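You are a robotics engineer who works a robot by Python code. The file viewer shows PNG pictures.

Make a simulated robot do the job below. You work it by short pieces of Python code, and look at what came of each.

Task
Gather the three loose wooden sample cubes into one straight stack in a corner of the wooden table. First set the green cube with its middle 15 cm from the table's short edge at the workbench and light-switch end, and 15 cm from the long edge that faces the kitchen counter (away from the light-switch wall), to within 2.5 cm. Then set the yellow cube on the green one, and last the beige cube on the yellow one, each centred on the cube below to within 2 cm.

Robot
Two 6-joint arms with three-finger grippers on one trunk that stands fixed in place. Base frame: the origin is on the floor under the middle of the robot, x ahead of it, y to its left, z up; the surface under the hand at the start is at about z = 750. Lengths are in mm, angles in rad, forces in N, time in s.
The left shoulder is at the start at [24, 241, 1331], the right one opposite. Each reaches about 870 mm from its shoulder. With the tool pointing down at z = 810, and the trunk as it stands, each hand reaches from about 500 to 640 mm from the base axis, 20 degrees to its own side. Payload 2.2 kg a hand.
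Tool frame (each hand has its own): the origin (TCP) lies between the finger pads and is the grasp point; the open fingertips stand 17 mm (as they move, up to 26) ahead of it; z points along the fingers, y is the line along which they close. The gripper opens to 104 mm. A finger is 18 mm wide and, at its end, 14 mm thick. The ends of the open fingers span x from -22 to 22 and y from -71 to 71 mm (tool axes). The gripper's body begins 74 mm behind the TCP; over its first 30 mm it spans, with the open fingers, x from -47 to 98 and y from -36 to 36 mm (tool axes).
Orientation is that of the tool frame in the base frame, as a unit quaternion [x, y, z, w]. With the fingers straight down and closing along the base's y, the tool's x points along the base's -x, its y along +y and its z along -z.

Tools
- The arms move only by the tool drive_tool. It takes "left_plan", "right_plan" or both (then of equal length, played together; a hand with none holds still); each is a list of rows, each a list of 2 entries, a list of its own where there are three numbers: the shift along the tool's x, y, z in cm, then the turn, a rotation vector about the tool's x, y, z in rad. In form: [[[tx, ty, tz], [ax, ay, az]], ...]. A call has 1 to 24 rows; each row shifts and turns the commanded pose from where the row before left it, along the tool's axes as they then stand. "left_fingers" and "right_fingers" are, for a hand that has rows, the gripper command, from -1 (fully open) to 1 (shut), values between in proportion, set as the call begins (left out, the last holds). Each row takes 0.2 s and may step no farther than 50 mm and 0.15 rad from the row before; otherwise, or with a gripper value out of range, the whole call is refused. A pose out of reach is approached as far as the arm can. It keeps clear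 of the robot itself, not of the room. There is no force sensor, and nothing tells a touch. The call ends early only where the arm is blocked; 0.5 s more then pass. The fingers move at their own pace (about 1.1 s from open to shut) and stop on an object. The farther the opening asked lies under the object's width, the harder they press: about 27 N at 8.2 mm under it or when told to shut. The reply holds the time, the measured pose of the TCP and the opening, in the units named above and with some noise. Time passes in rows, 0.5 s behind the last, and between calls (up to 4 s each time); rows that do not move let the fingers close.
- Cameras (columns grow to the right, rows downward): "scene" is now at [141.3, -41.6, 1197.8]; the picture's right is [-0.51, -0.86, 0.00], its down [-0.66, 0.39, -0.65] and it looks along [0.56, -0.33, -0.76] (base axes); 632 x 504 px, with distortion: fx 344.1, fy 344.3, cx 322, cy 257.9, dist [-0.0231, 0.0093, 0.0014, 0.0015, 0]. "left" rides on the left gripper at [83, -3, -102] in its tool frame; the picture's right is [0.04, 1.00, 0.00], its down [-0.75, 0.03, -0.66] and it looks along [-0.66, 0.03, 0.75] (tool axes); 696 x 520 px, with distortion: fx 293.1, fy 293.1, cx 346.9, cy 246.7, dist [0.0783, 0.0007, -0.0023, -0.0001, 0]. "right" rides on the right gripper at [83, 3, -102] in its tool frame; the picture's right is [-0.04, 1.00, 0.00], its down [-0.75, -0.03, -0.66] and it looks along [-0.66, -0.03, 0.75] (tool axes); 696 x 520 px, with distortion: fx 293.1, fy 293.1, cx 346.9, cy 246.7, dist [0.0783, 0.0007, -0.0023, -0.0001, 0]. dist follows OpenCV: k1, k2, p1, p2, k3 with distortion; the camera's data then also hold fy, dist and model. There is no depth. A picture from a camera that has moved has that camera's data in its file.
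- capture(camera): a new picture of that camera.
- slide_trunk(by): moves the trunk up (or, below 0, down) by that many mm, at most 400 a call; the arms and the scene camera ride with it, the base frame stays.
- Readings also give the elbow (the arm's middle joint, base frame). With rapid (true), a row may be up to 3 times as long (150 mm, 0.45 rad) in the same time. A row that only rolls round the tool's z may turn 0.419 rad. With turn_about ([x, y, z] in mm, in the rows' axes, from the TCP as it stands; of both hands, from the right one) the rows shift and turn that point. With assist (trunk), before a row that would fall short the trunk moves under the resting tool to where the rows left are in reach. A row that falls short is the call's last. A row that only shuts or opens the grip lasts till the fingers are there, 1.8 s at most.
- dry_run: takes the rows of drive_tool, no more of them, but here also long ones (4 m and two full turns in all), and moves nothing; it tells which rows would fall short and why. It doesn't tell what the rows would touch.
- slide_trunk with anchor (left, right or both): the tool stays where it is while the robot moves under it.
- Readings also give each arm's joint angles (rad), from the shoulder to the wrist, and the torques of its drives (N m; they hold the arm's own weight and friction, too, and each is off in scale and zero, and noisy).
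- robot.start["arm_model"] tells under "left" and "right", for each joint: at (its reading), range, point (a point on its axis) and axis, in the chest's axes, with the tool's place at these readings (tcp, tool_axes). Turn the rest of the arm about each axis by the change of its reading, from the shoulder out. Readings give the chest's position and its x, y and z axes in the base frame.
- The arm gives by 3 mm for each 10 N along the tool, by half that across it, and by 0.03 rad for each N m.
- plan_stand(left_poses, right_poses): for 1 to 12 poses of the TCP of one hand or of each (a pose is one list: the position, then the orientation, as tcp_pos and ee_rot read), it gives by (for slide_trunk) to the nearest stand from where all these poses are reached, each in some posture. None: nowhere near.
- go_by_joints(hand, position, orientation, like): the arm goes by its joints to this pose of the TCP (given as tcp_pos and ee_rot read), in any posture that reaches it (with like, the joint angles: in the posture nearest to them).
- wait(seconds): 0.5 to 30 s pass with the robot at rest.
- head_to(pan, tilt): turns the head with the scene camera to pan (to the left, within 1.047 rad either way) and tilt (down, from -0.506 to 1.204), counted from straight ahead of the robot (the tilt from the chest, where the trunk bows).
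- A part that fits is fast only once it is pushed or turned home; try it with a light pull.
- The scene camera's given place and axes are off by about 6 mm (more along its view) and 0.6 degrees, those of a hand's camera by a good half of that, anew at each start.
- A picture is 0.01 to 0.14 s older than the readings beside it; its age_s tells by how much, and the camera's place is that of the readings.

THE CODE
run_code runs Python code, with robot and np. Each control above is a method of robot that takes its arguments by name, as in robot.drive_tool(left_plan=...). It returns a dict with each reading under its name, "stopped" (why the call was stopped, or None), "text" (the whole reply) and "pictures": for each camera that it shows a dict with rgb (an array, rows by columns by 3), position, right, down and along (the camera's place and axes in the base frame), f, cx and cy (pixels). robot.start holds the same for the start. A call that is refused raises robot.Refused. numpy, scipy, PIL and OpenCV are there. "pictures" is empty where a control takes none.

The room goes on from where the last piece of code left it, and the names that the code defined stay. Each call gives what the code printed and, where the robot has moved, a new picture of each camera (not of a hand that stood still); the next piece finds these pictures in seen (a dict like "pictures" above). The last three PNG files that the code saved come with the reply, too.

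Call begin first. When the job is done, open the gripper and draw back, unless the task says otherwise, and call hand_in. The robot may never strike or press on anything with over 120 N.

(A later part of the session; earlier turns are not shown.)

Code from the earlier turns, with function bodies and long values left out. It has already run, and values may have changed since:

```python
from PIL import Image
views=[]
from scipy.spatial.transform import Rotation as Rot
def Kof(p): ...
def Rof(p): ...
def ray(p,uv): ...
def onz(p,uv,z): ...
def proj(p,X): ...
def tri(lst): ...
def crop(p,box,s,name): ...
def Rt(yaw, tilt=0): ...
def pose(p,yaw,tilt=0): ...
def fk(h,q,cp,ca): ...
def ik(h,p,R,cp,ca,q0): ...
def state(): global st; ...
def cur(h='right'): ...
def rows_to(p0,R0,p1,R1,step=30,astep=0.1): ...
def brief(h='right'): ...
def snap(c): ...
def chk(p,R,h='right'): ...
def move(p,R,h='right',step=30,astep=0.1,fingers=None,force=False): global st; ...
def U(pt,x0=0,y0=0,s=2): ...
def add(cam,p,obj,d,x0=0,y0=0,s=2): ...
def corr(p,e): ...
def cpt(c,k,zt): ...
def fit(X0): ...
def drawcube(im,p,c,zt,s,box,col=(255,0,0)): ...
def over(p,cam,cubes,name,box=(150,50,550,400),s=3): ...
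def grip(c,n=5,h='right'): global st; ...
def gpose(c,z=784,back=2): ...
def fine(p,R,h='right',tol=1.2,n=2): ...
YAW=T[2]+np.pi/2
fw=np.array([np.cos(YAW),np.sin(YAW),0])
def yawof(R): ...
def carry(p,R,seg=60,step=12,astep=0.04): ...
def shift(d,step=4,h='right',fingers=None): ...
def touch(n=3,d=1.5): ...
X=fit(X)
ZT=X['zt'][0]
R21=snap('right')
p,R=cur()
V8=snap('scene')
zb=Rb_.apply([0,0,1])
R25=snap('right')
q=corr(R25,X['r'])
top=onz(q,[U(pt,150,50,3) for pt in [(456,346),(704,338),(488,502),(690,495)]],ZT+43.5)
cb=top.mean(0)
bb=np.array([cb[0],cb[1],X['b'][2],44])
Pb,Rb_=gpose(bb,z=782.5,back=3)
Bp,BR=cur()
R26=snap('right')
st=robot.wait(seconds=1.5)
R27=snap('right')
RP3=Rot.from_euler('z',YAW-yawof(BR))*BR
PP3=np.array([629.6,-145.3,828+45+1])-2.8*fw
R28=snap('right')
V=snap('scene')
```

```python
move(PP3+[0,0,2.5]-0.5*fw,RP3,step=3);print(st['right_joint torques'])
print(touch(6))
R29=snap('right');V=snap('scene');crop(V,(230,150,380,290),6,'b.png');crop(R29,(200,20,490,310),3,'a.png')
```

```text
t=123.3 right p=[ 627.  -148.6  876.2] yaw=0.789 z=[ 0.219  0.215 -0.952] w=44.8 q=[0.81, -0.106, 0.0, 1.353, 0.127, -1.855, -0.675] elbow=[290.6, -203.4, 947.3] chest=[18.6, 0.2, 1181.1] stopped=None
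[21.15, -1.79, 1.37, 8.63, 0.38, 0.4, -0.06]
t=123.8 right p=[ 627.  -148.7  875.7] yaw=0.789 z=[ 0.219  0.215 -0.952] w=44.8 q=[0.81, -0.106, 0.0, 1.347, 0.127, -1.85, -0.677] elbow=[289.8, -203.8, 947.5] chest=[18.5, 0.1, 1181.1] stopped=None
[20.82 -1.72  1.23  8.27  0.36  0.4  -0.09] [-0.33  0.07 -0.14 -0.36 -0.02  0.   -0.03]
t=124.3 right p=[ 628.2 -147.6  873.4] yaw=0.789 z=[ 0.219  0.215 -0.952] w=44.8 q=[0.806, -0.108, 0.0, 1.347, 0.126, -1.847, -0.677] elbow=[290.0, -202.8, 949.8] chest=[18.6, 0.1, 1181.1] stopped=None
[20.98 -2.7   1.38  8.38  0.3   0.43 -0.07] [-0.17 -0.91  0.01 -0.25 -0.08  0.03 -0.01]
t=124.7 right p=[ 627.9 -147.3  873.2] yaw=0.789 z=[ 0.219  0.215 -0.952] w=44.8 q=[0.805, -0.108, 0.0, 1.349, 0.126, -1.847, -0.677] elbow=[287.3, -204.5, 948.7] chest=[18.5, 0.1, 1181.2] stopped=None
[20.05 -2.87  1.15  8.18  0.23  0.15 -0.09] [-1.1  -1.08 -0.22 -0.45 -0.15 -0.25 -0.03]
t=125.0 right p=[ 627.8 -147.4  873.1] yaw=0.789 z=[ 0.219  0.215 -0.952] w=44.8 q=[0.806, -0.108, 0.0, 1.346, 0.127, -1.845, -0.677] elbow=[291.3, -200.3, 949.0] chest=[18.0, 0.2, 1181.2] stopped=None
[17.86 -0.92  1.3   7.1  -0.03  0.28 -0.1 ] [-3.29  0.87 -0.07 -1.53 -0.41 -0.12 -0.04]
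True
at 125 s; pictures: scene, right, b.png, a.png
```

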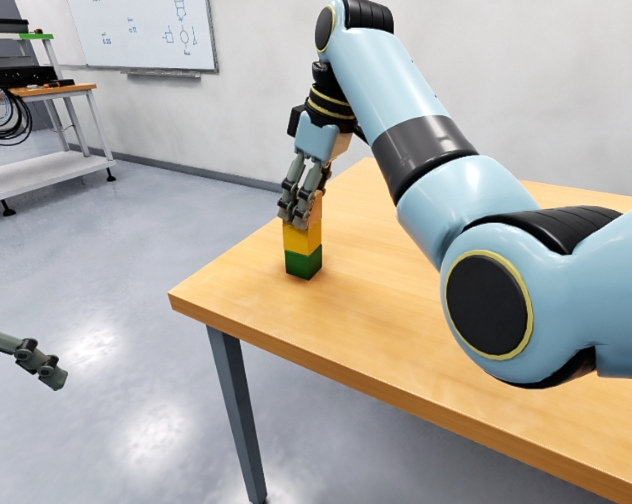

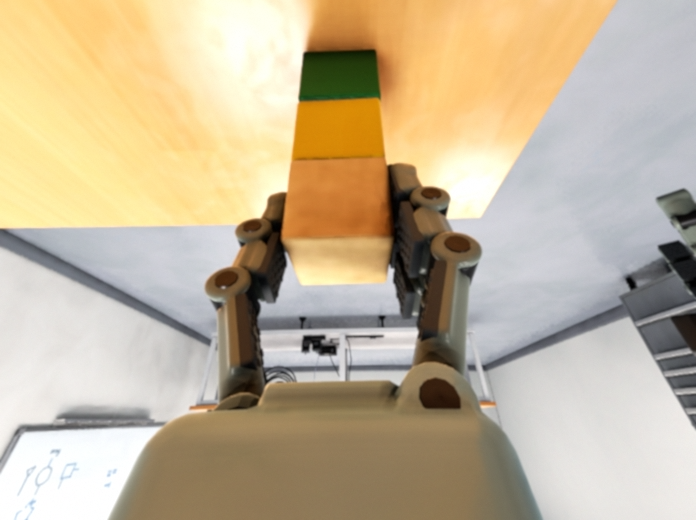

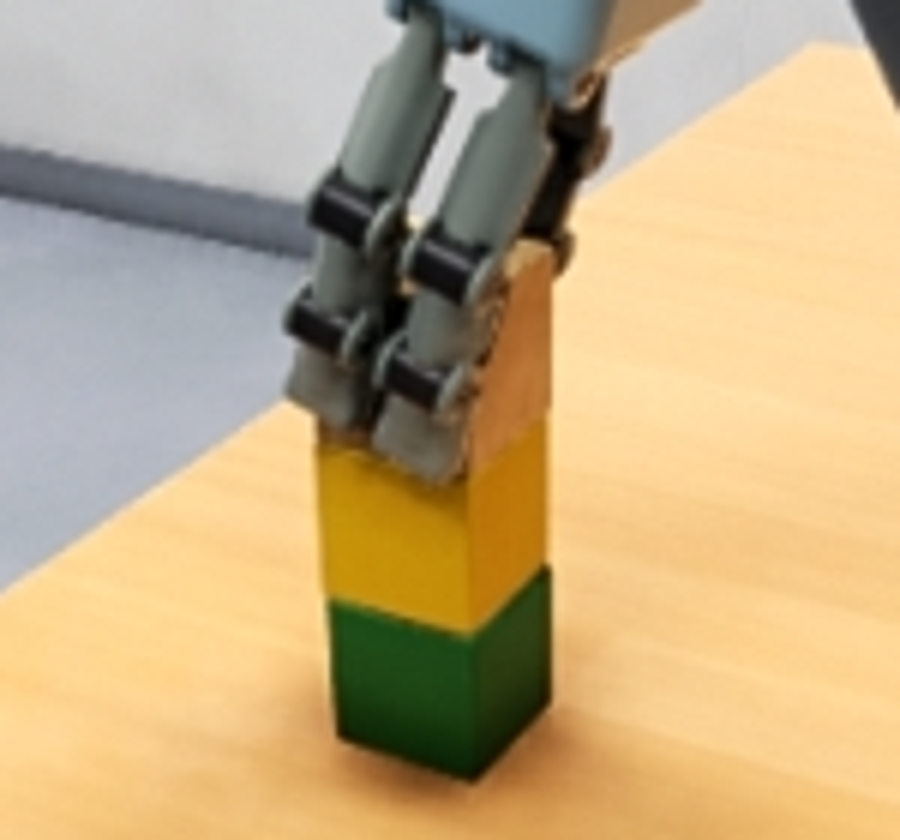

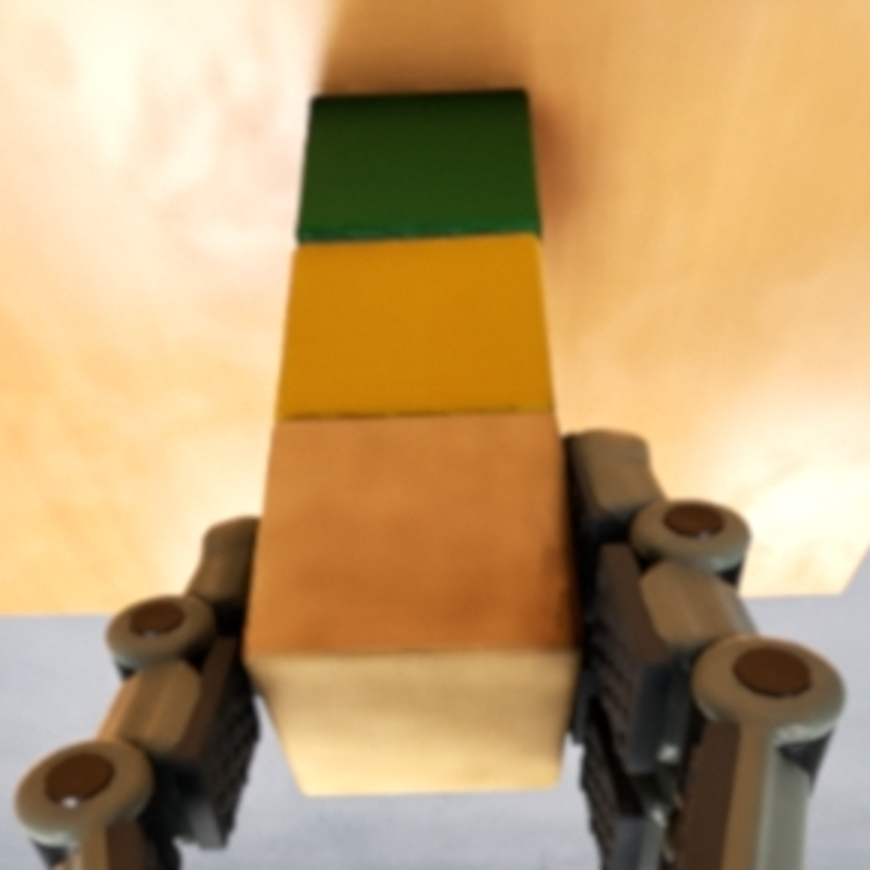

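```python
shift([0,0,1],step=2)
grip(-0.1,4);grip(-1,4)
p,R=cur();move(p-42*R.apply([0,0,1]),R,step=10)
R30=snap('right')
st=robot.slide_trunk(by=100);brief()
R31=snap('right')
```

```text
t=125.4 right p=[ 627.9 -147.5  873.1] yaw=0.789 z=[ 0.219  0.215 -0.952] w=44.8 q=[0.806, -0.106, 0.0, 1.346, 0.129, -1.845, -0.677] elbow=[289.6, -202.9, 946.3] chest=[18.1, 0.3, 1181.2] stopped=None
t=126.6 right p=[ 626.6 -148.7  871.8] yaw=0.789 z=[ 0.219  0.215 -0.952] w=57.3 q=[0.805, -0.105, 0.0, 1.344, 0.129, -1.843, -0.679] elbow=[292.4, -205.9, 946.0] chest=[18.5, 0.1, 1181.1] stopped=None
t=128.2 right p=[ 626.5 -148.2  871.6] yaw=0.789 z=[ 0.215  0.214 -0.953] w=104.1 q=[0.805, -0.106, 0.0, 1.344, 0.127, -1.843, -0.679] elbow=[289.4, -203.5, 947.4] chest=[18.5, 0.1, 1181.1] stopped=None
t=129.8 right p=[ 618.4 -157.7  911.9] yaw=0.789 z=[ 0.215  0.214 -0.953] w=104.1 q=[0.836, -0.091, 0.0, 1.426, 0.148, -1.957, -0.661] elbow=[297.5, -208.8, 951.7] chest=[18.5, 0.2, 1181.1] stopped=None
t=131.6 right p=[ 618.1 -156.3 1010.4] yaw=0.789 z=[ 0.215  0.214 -0.953] w=104.1 q=[0.822, -0.089, 0.0, 1.368, 0.15, -1.927, -0.663] elbow=[291.2, -209.7, 1060.4] chest=[8.0, -0.7, 1281.2] stopped=None
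at 132 s; pictures: scene, right, left
```

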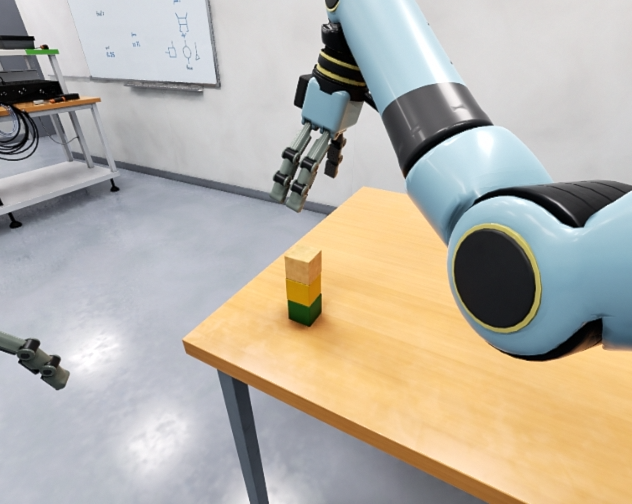

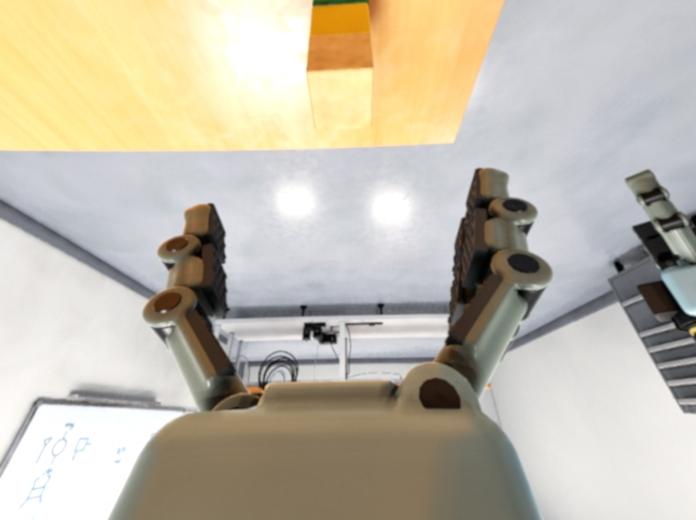

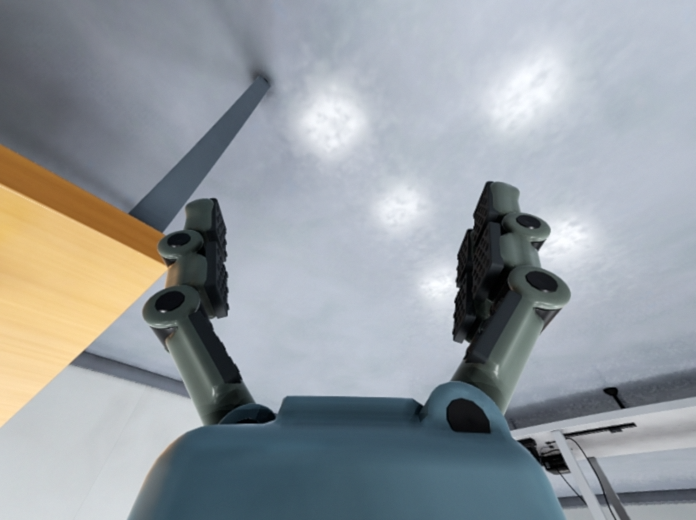

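```python
move([500,-440,1000],Rt(0.3,0.3))
st=robot.wait(seconds=3)
V9=snap('scene');R32=snap('right')
cubes=[([*X['G'][:3],45],ZT+45*i) for i in range(3)]
over(V9,'s',cubes,'a.png',box=(170,220,370,380),s=6)
over(R32,'r',cubes,'b.png',box=(300,60,696,330),s=3)
robot.head_to(pan=-1.04,tilt=0.25)
Image.fromarray(snap('scene')['rgb']).save('c.png')
robot.head_to(pan=-0.35,tilt=0.65)
```

```text
t=134.3 right p=[ 500.7 -441.3 1003. ] yaw=0.303 z=[ 0.286  0.094 -0.954] w=104.1 q=[0.44, 0.752, 0.0, 1.738, 0.871, -1.801, -0.15] elbow=[157.1, -477.0, 1062.9] chest=[7.5, -0.9, 1281.2] stopped=None
at 140 s; pictures: scene, right, a.png, b.png, c.png
```

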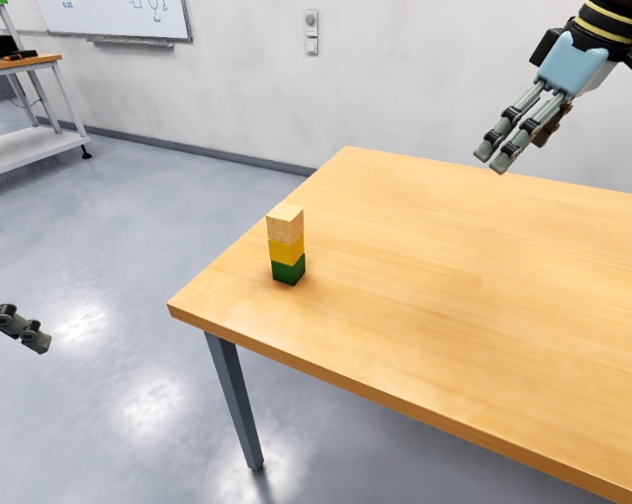

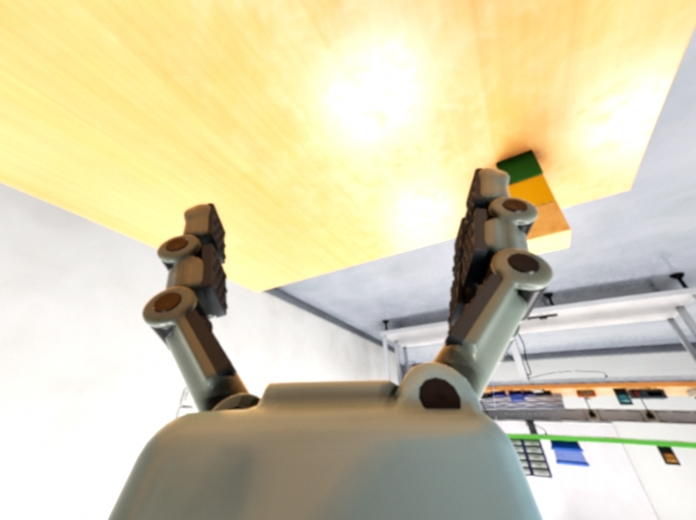

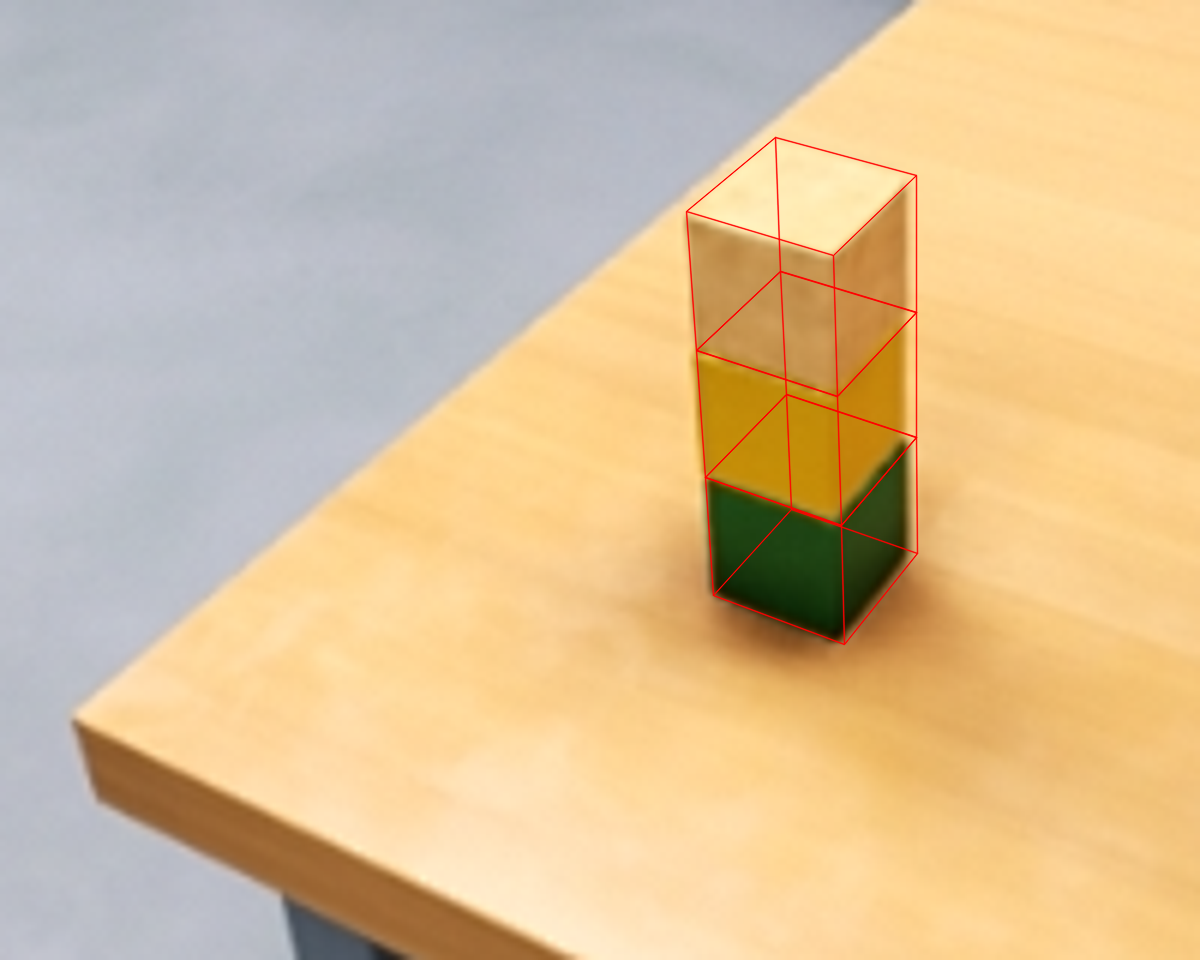

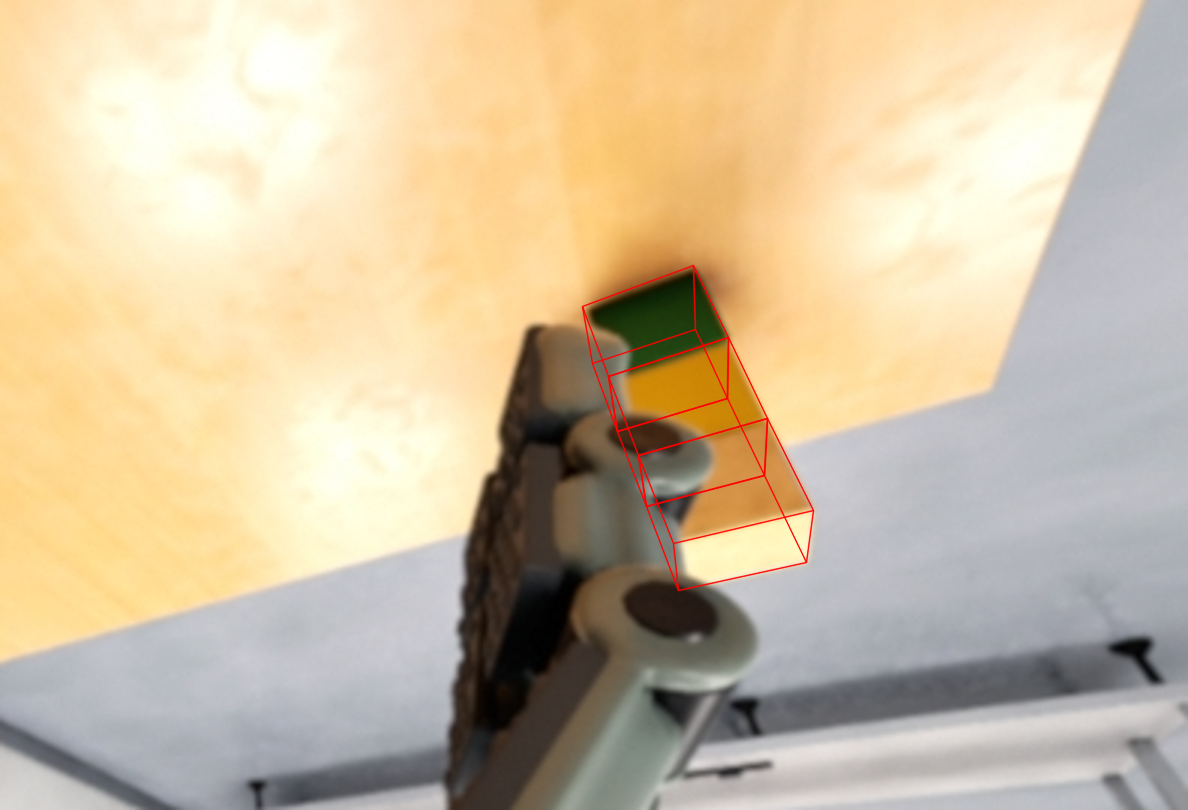

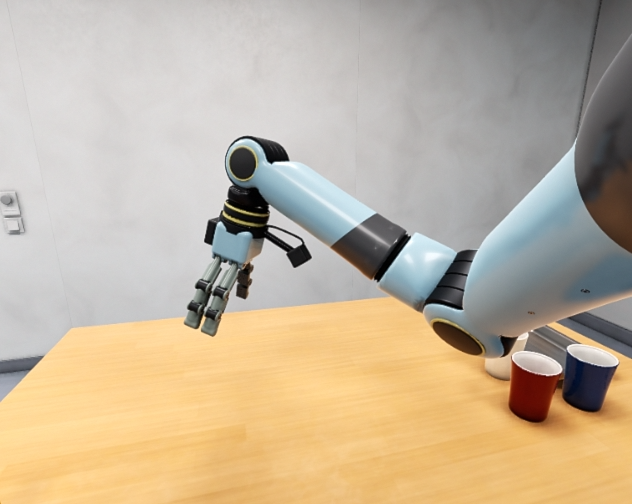

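```python
print(onz(views[3],[[535,486],[588,474],[505,438]],750))
robot.head_to(pan=-1.04,tilt=0.25);V10=snap('scene')
print(onz(V10,[[529,413],[582,403],[502,373]],750))
print(robot.head_to(pan=-0.35,tilt=0.65)['text'])
```

```text
[[  64.689 -775.061  750.   ]
 [ -25.54  -861.253  750.   ]
 [ 120.004 -898.754  750.   ]]
[[  65.668 -779.37   750.   ]
 [ -27.298 -867.903  750.   ]
 [ 120.645 -905.211  750.   ]]
time: 143.1
left_tcp_pos: [502.7, 240.4, 860.4]
left_ee_rot: [0.0, 1.0, 0.0, 0.001]
left_width: 104.0
left_joint angles: [0.454, 0.0, 0.0, 1.532, 0.0, -1.957, 0.0]
left_joint torques: [19.61, 0.2, -0.75, 11.39, -0.18, 0.04, -0.09]
left_elbow: [193.1, 239.0, 976.8]
right_tcp_pos: [500.8, -441.0, 1002.9]
right_ee_rot: [-0.15, 0.977, 0.025, 0.148]
right_width: 104.1
right_joint angles: [0.442, 0.75, 0.0, 1.738, 0.867, -1.805, -0.152]
right_joint torques: [14.42, 10.82, 1.21, 5.69, 0.07, 0.36, -0.09]
right_elbow: [155.7, -477.3, 1066.3]
trunk travel left (down, up): [-473.0, 269.0]
chest position: [6.5, -0.3, 1281.2]
chest axes: [[0.9996, 0.0, -0.0275], [0.0, 1.0, 0.0001], [0.0275, -0.0001, 0.9996]]
head pan, tilt: [-0.353, 0.649]
at 143 s; pictures: scene
```

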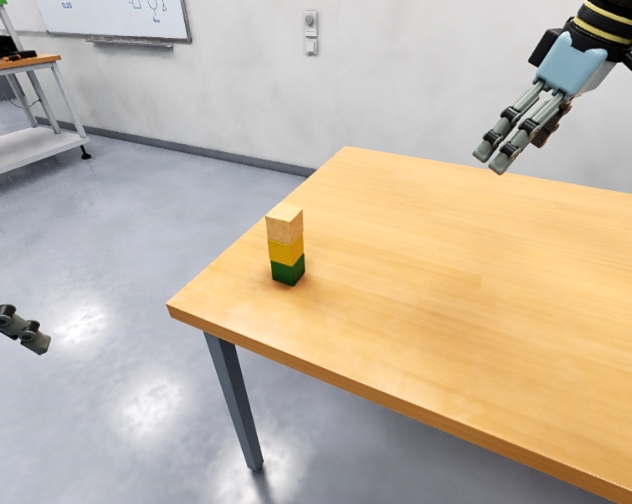

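Request:
hand_in()

```text
Handed in.
```

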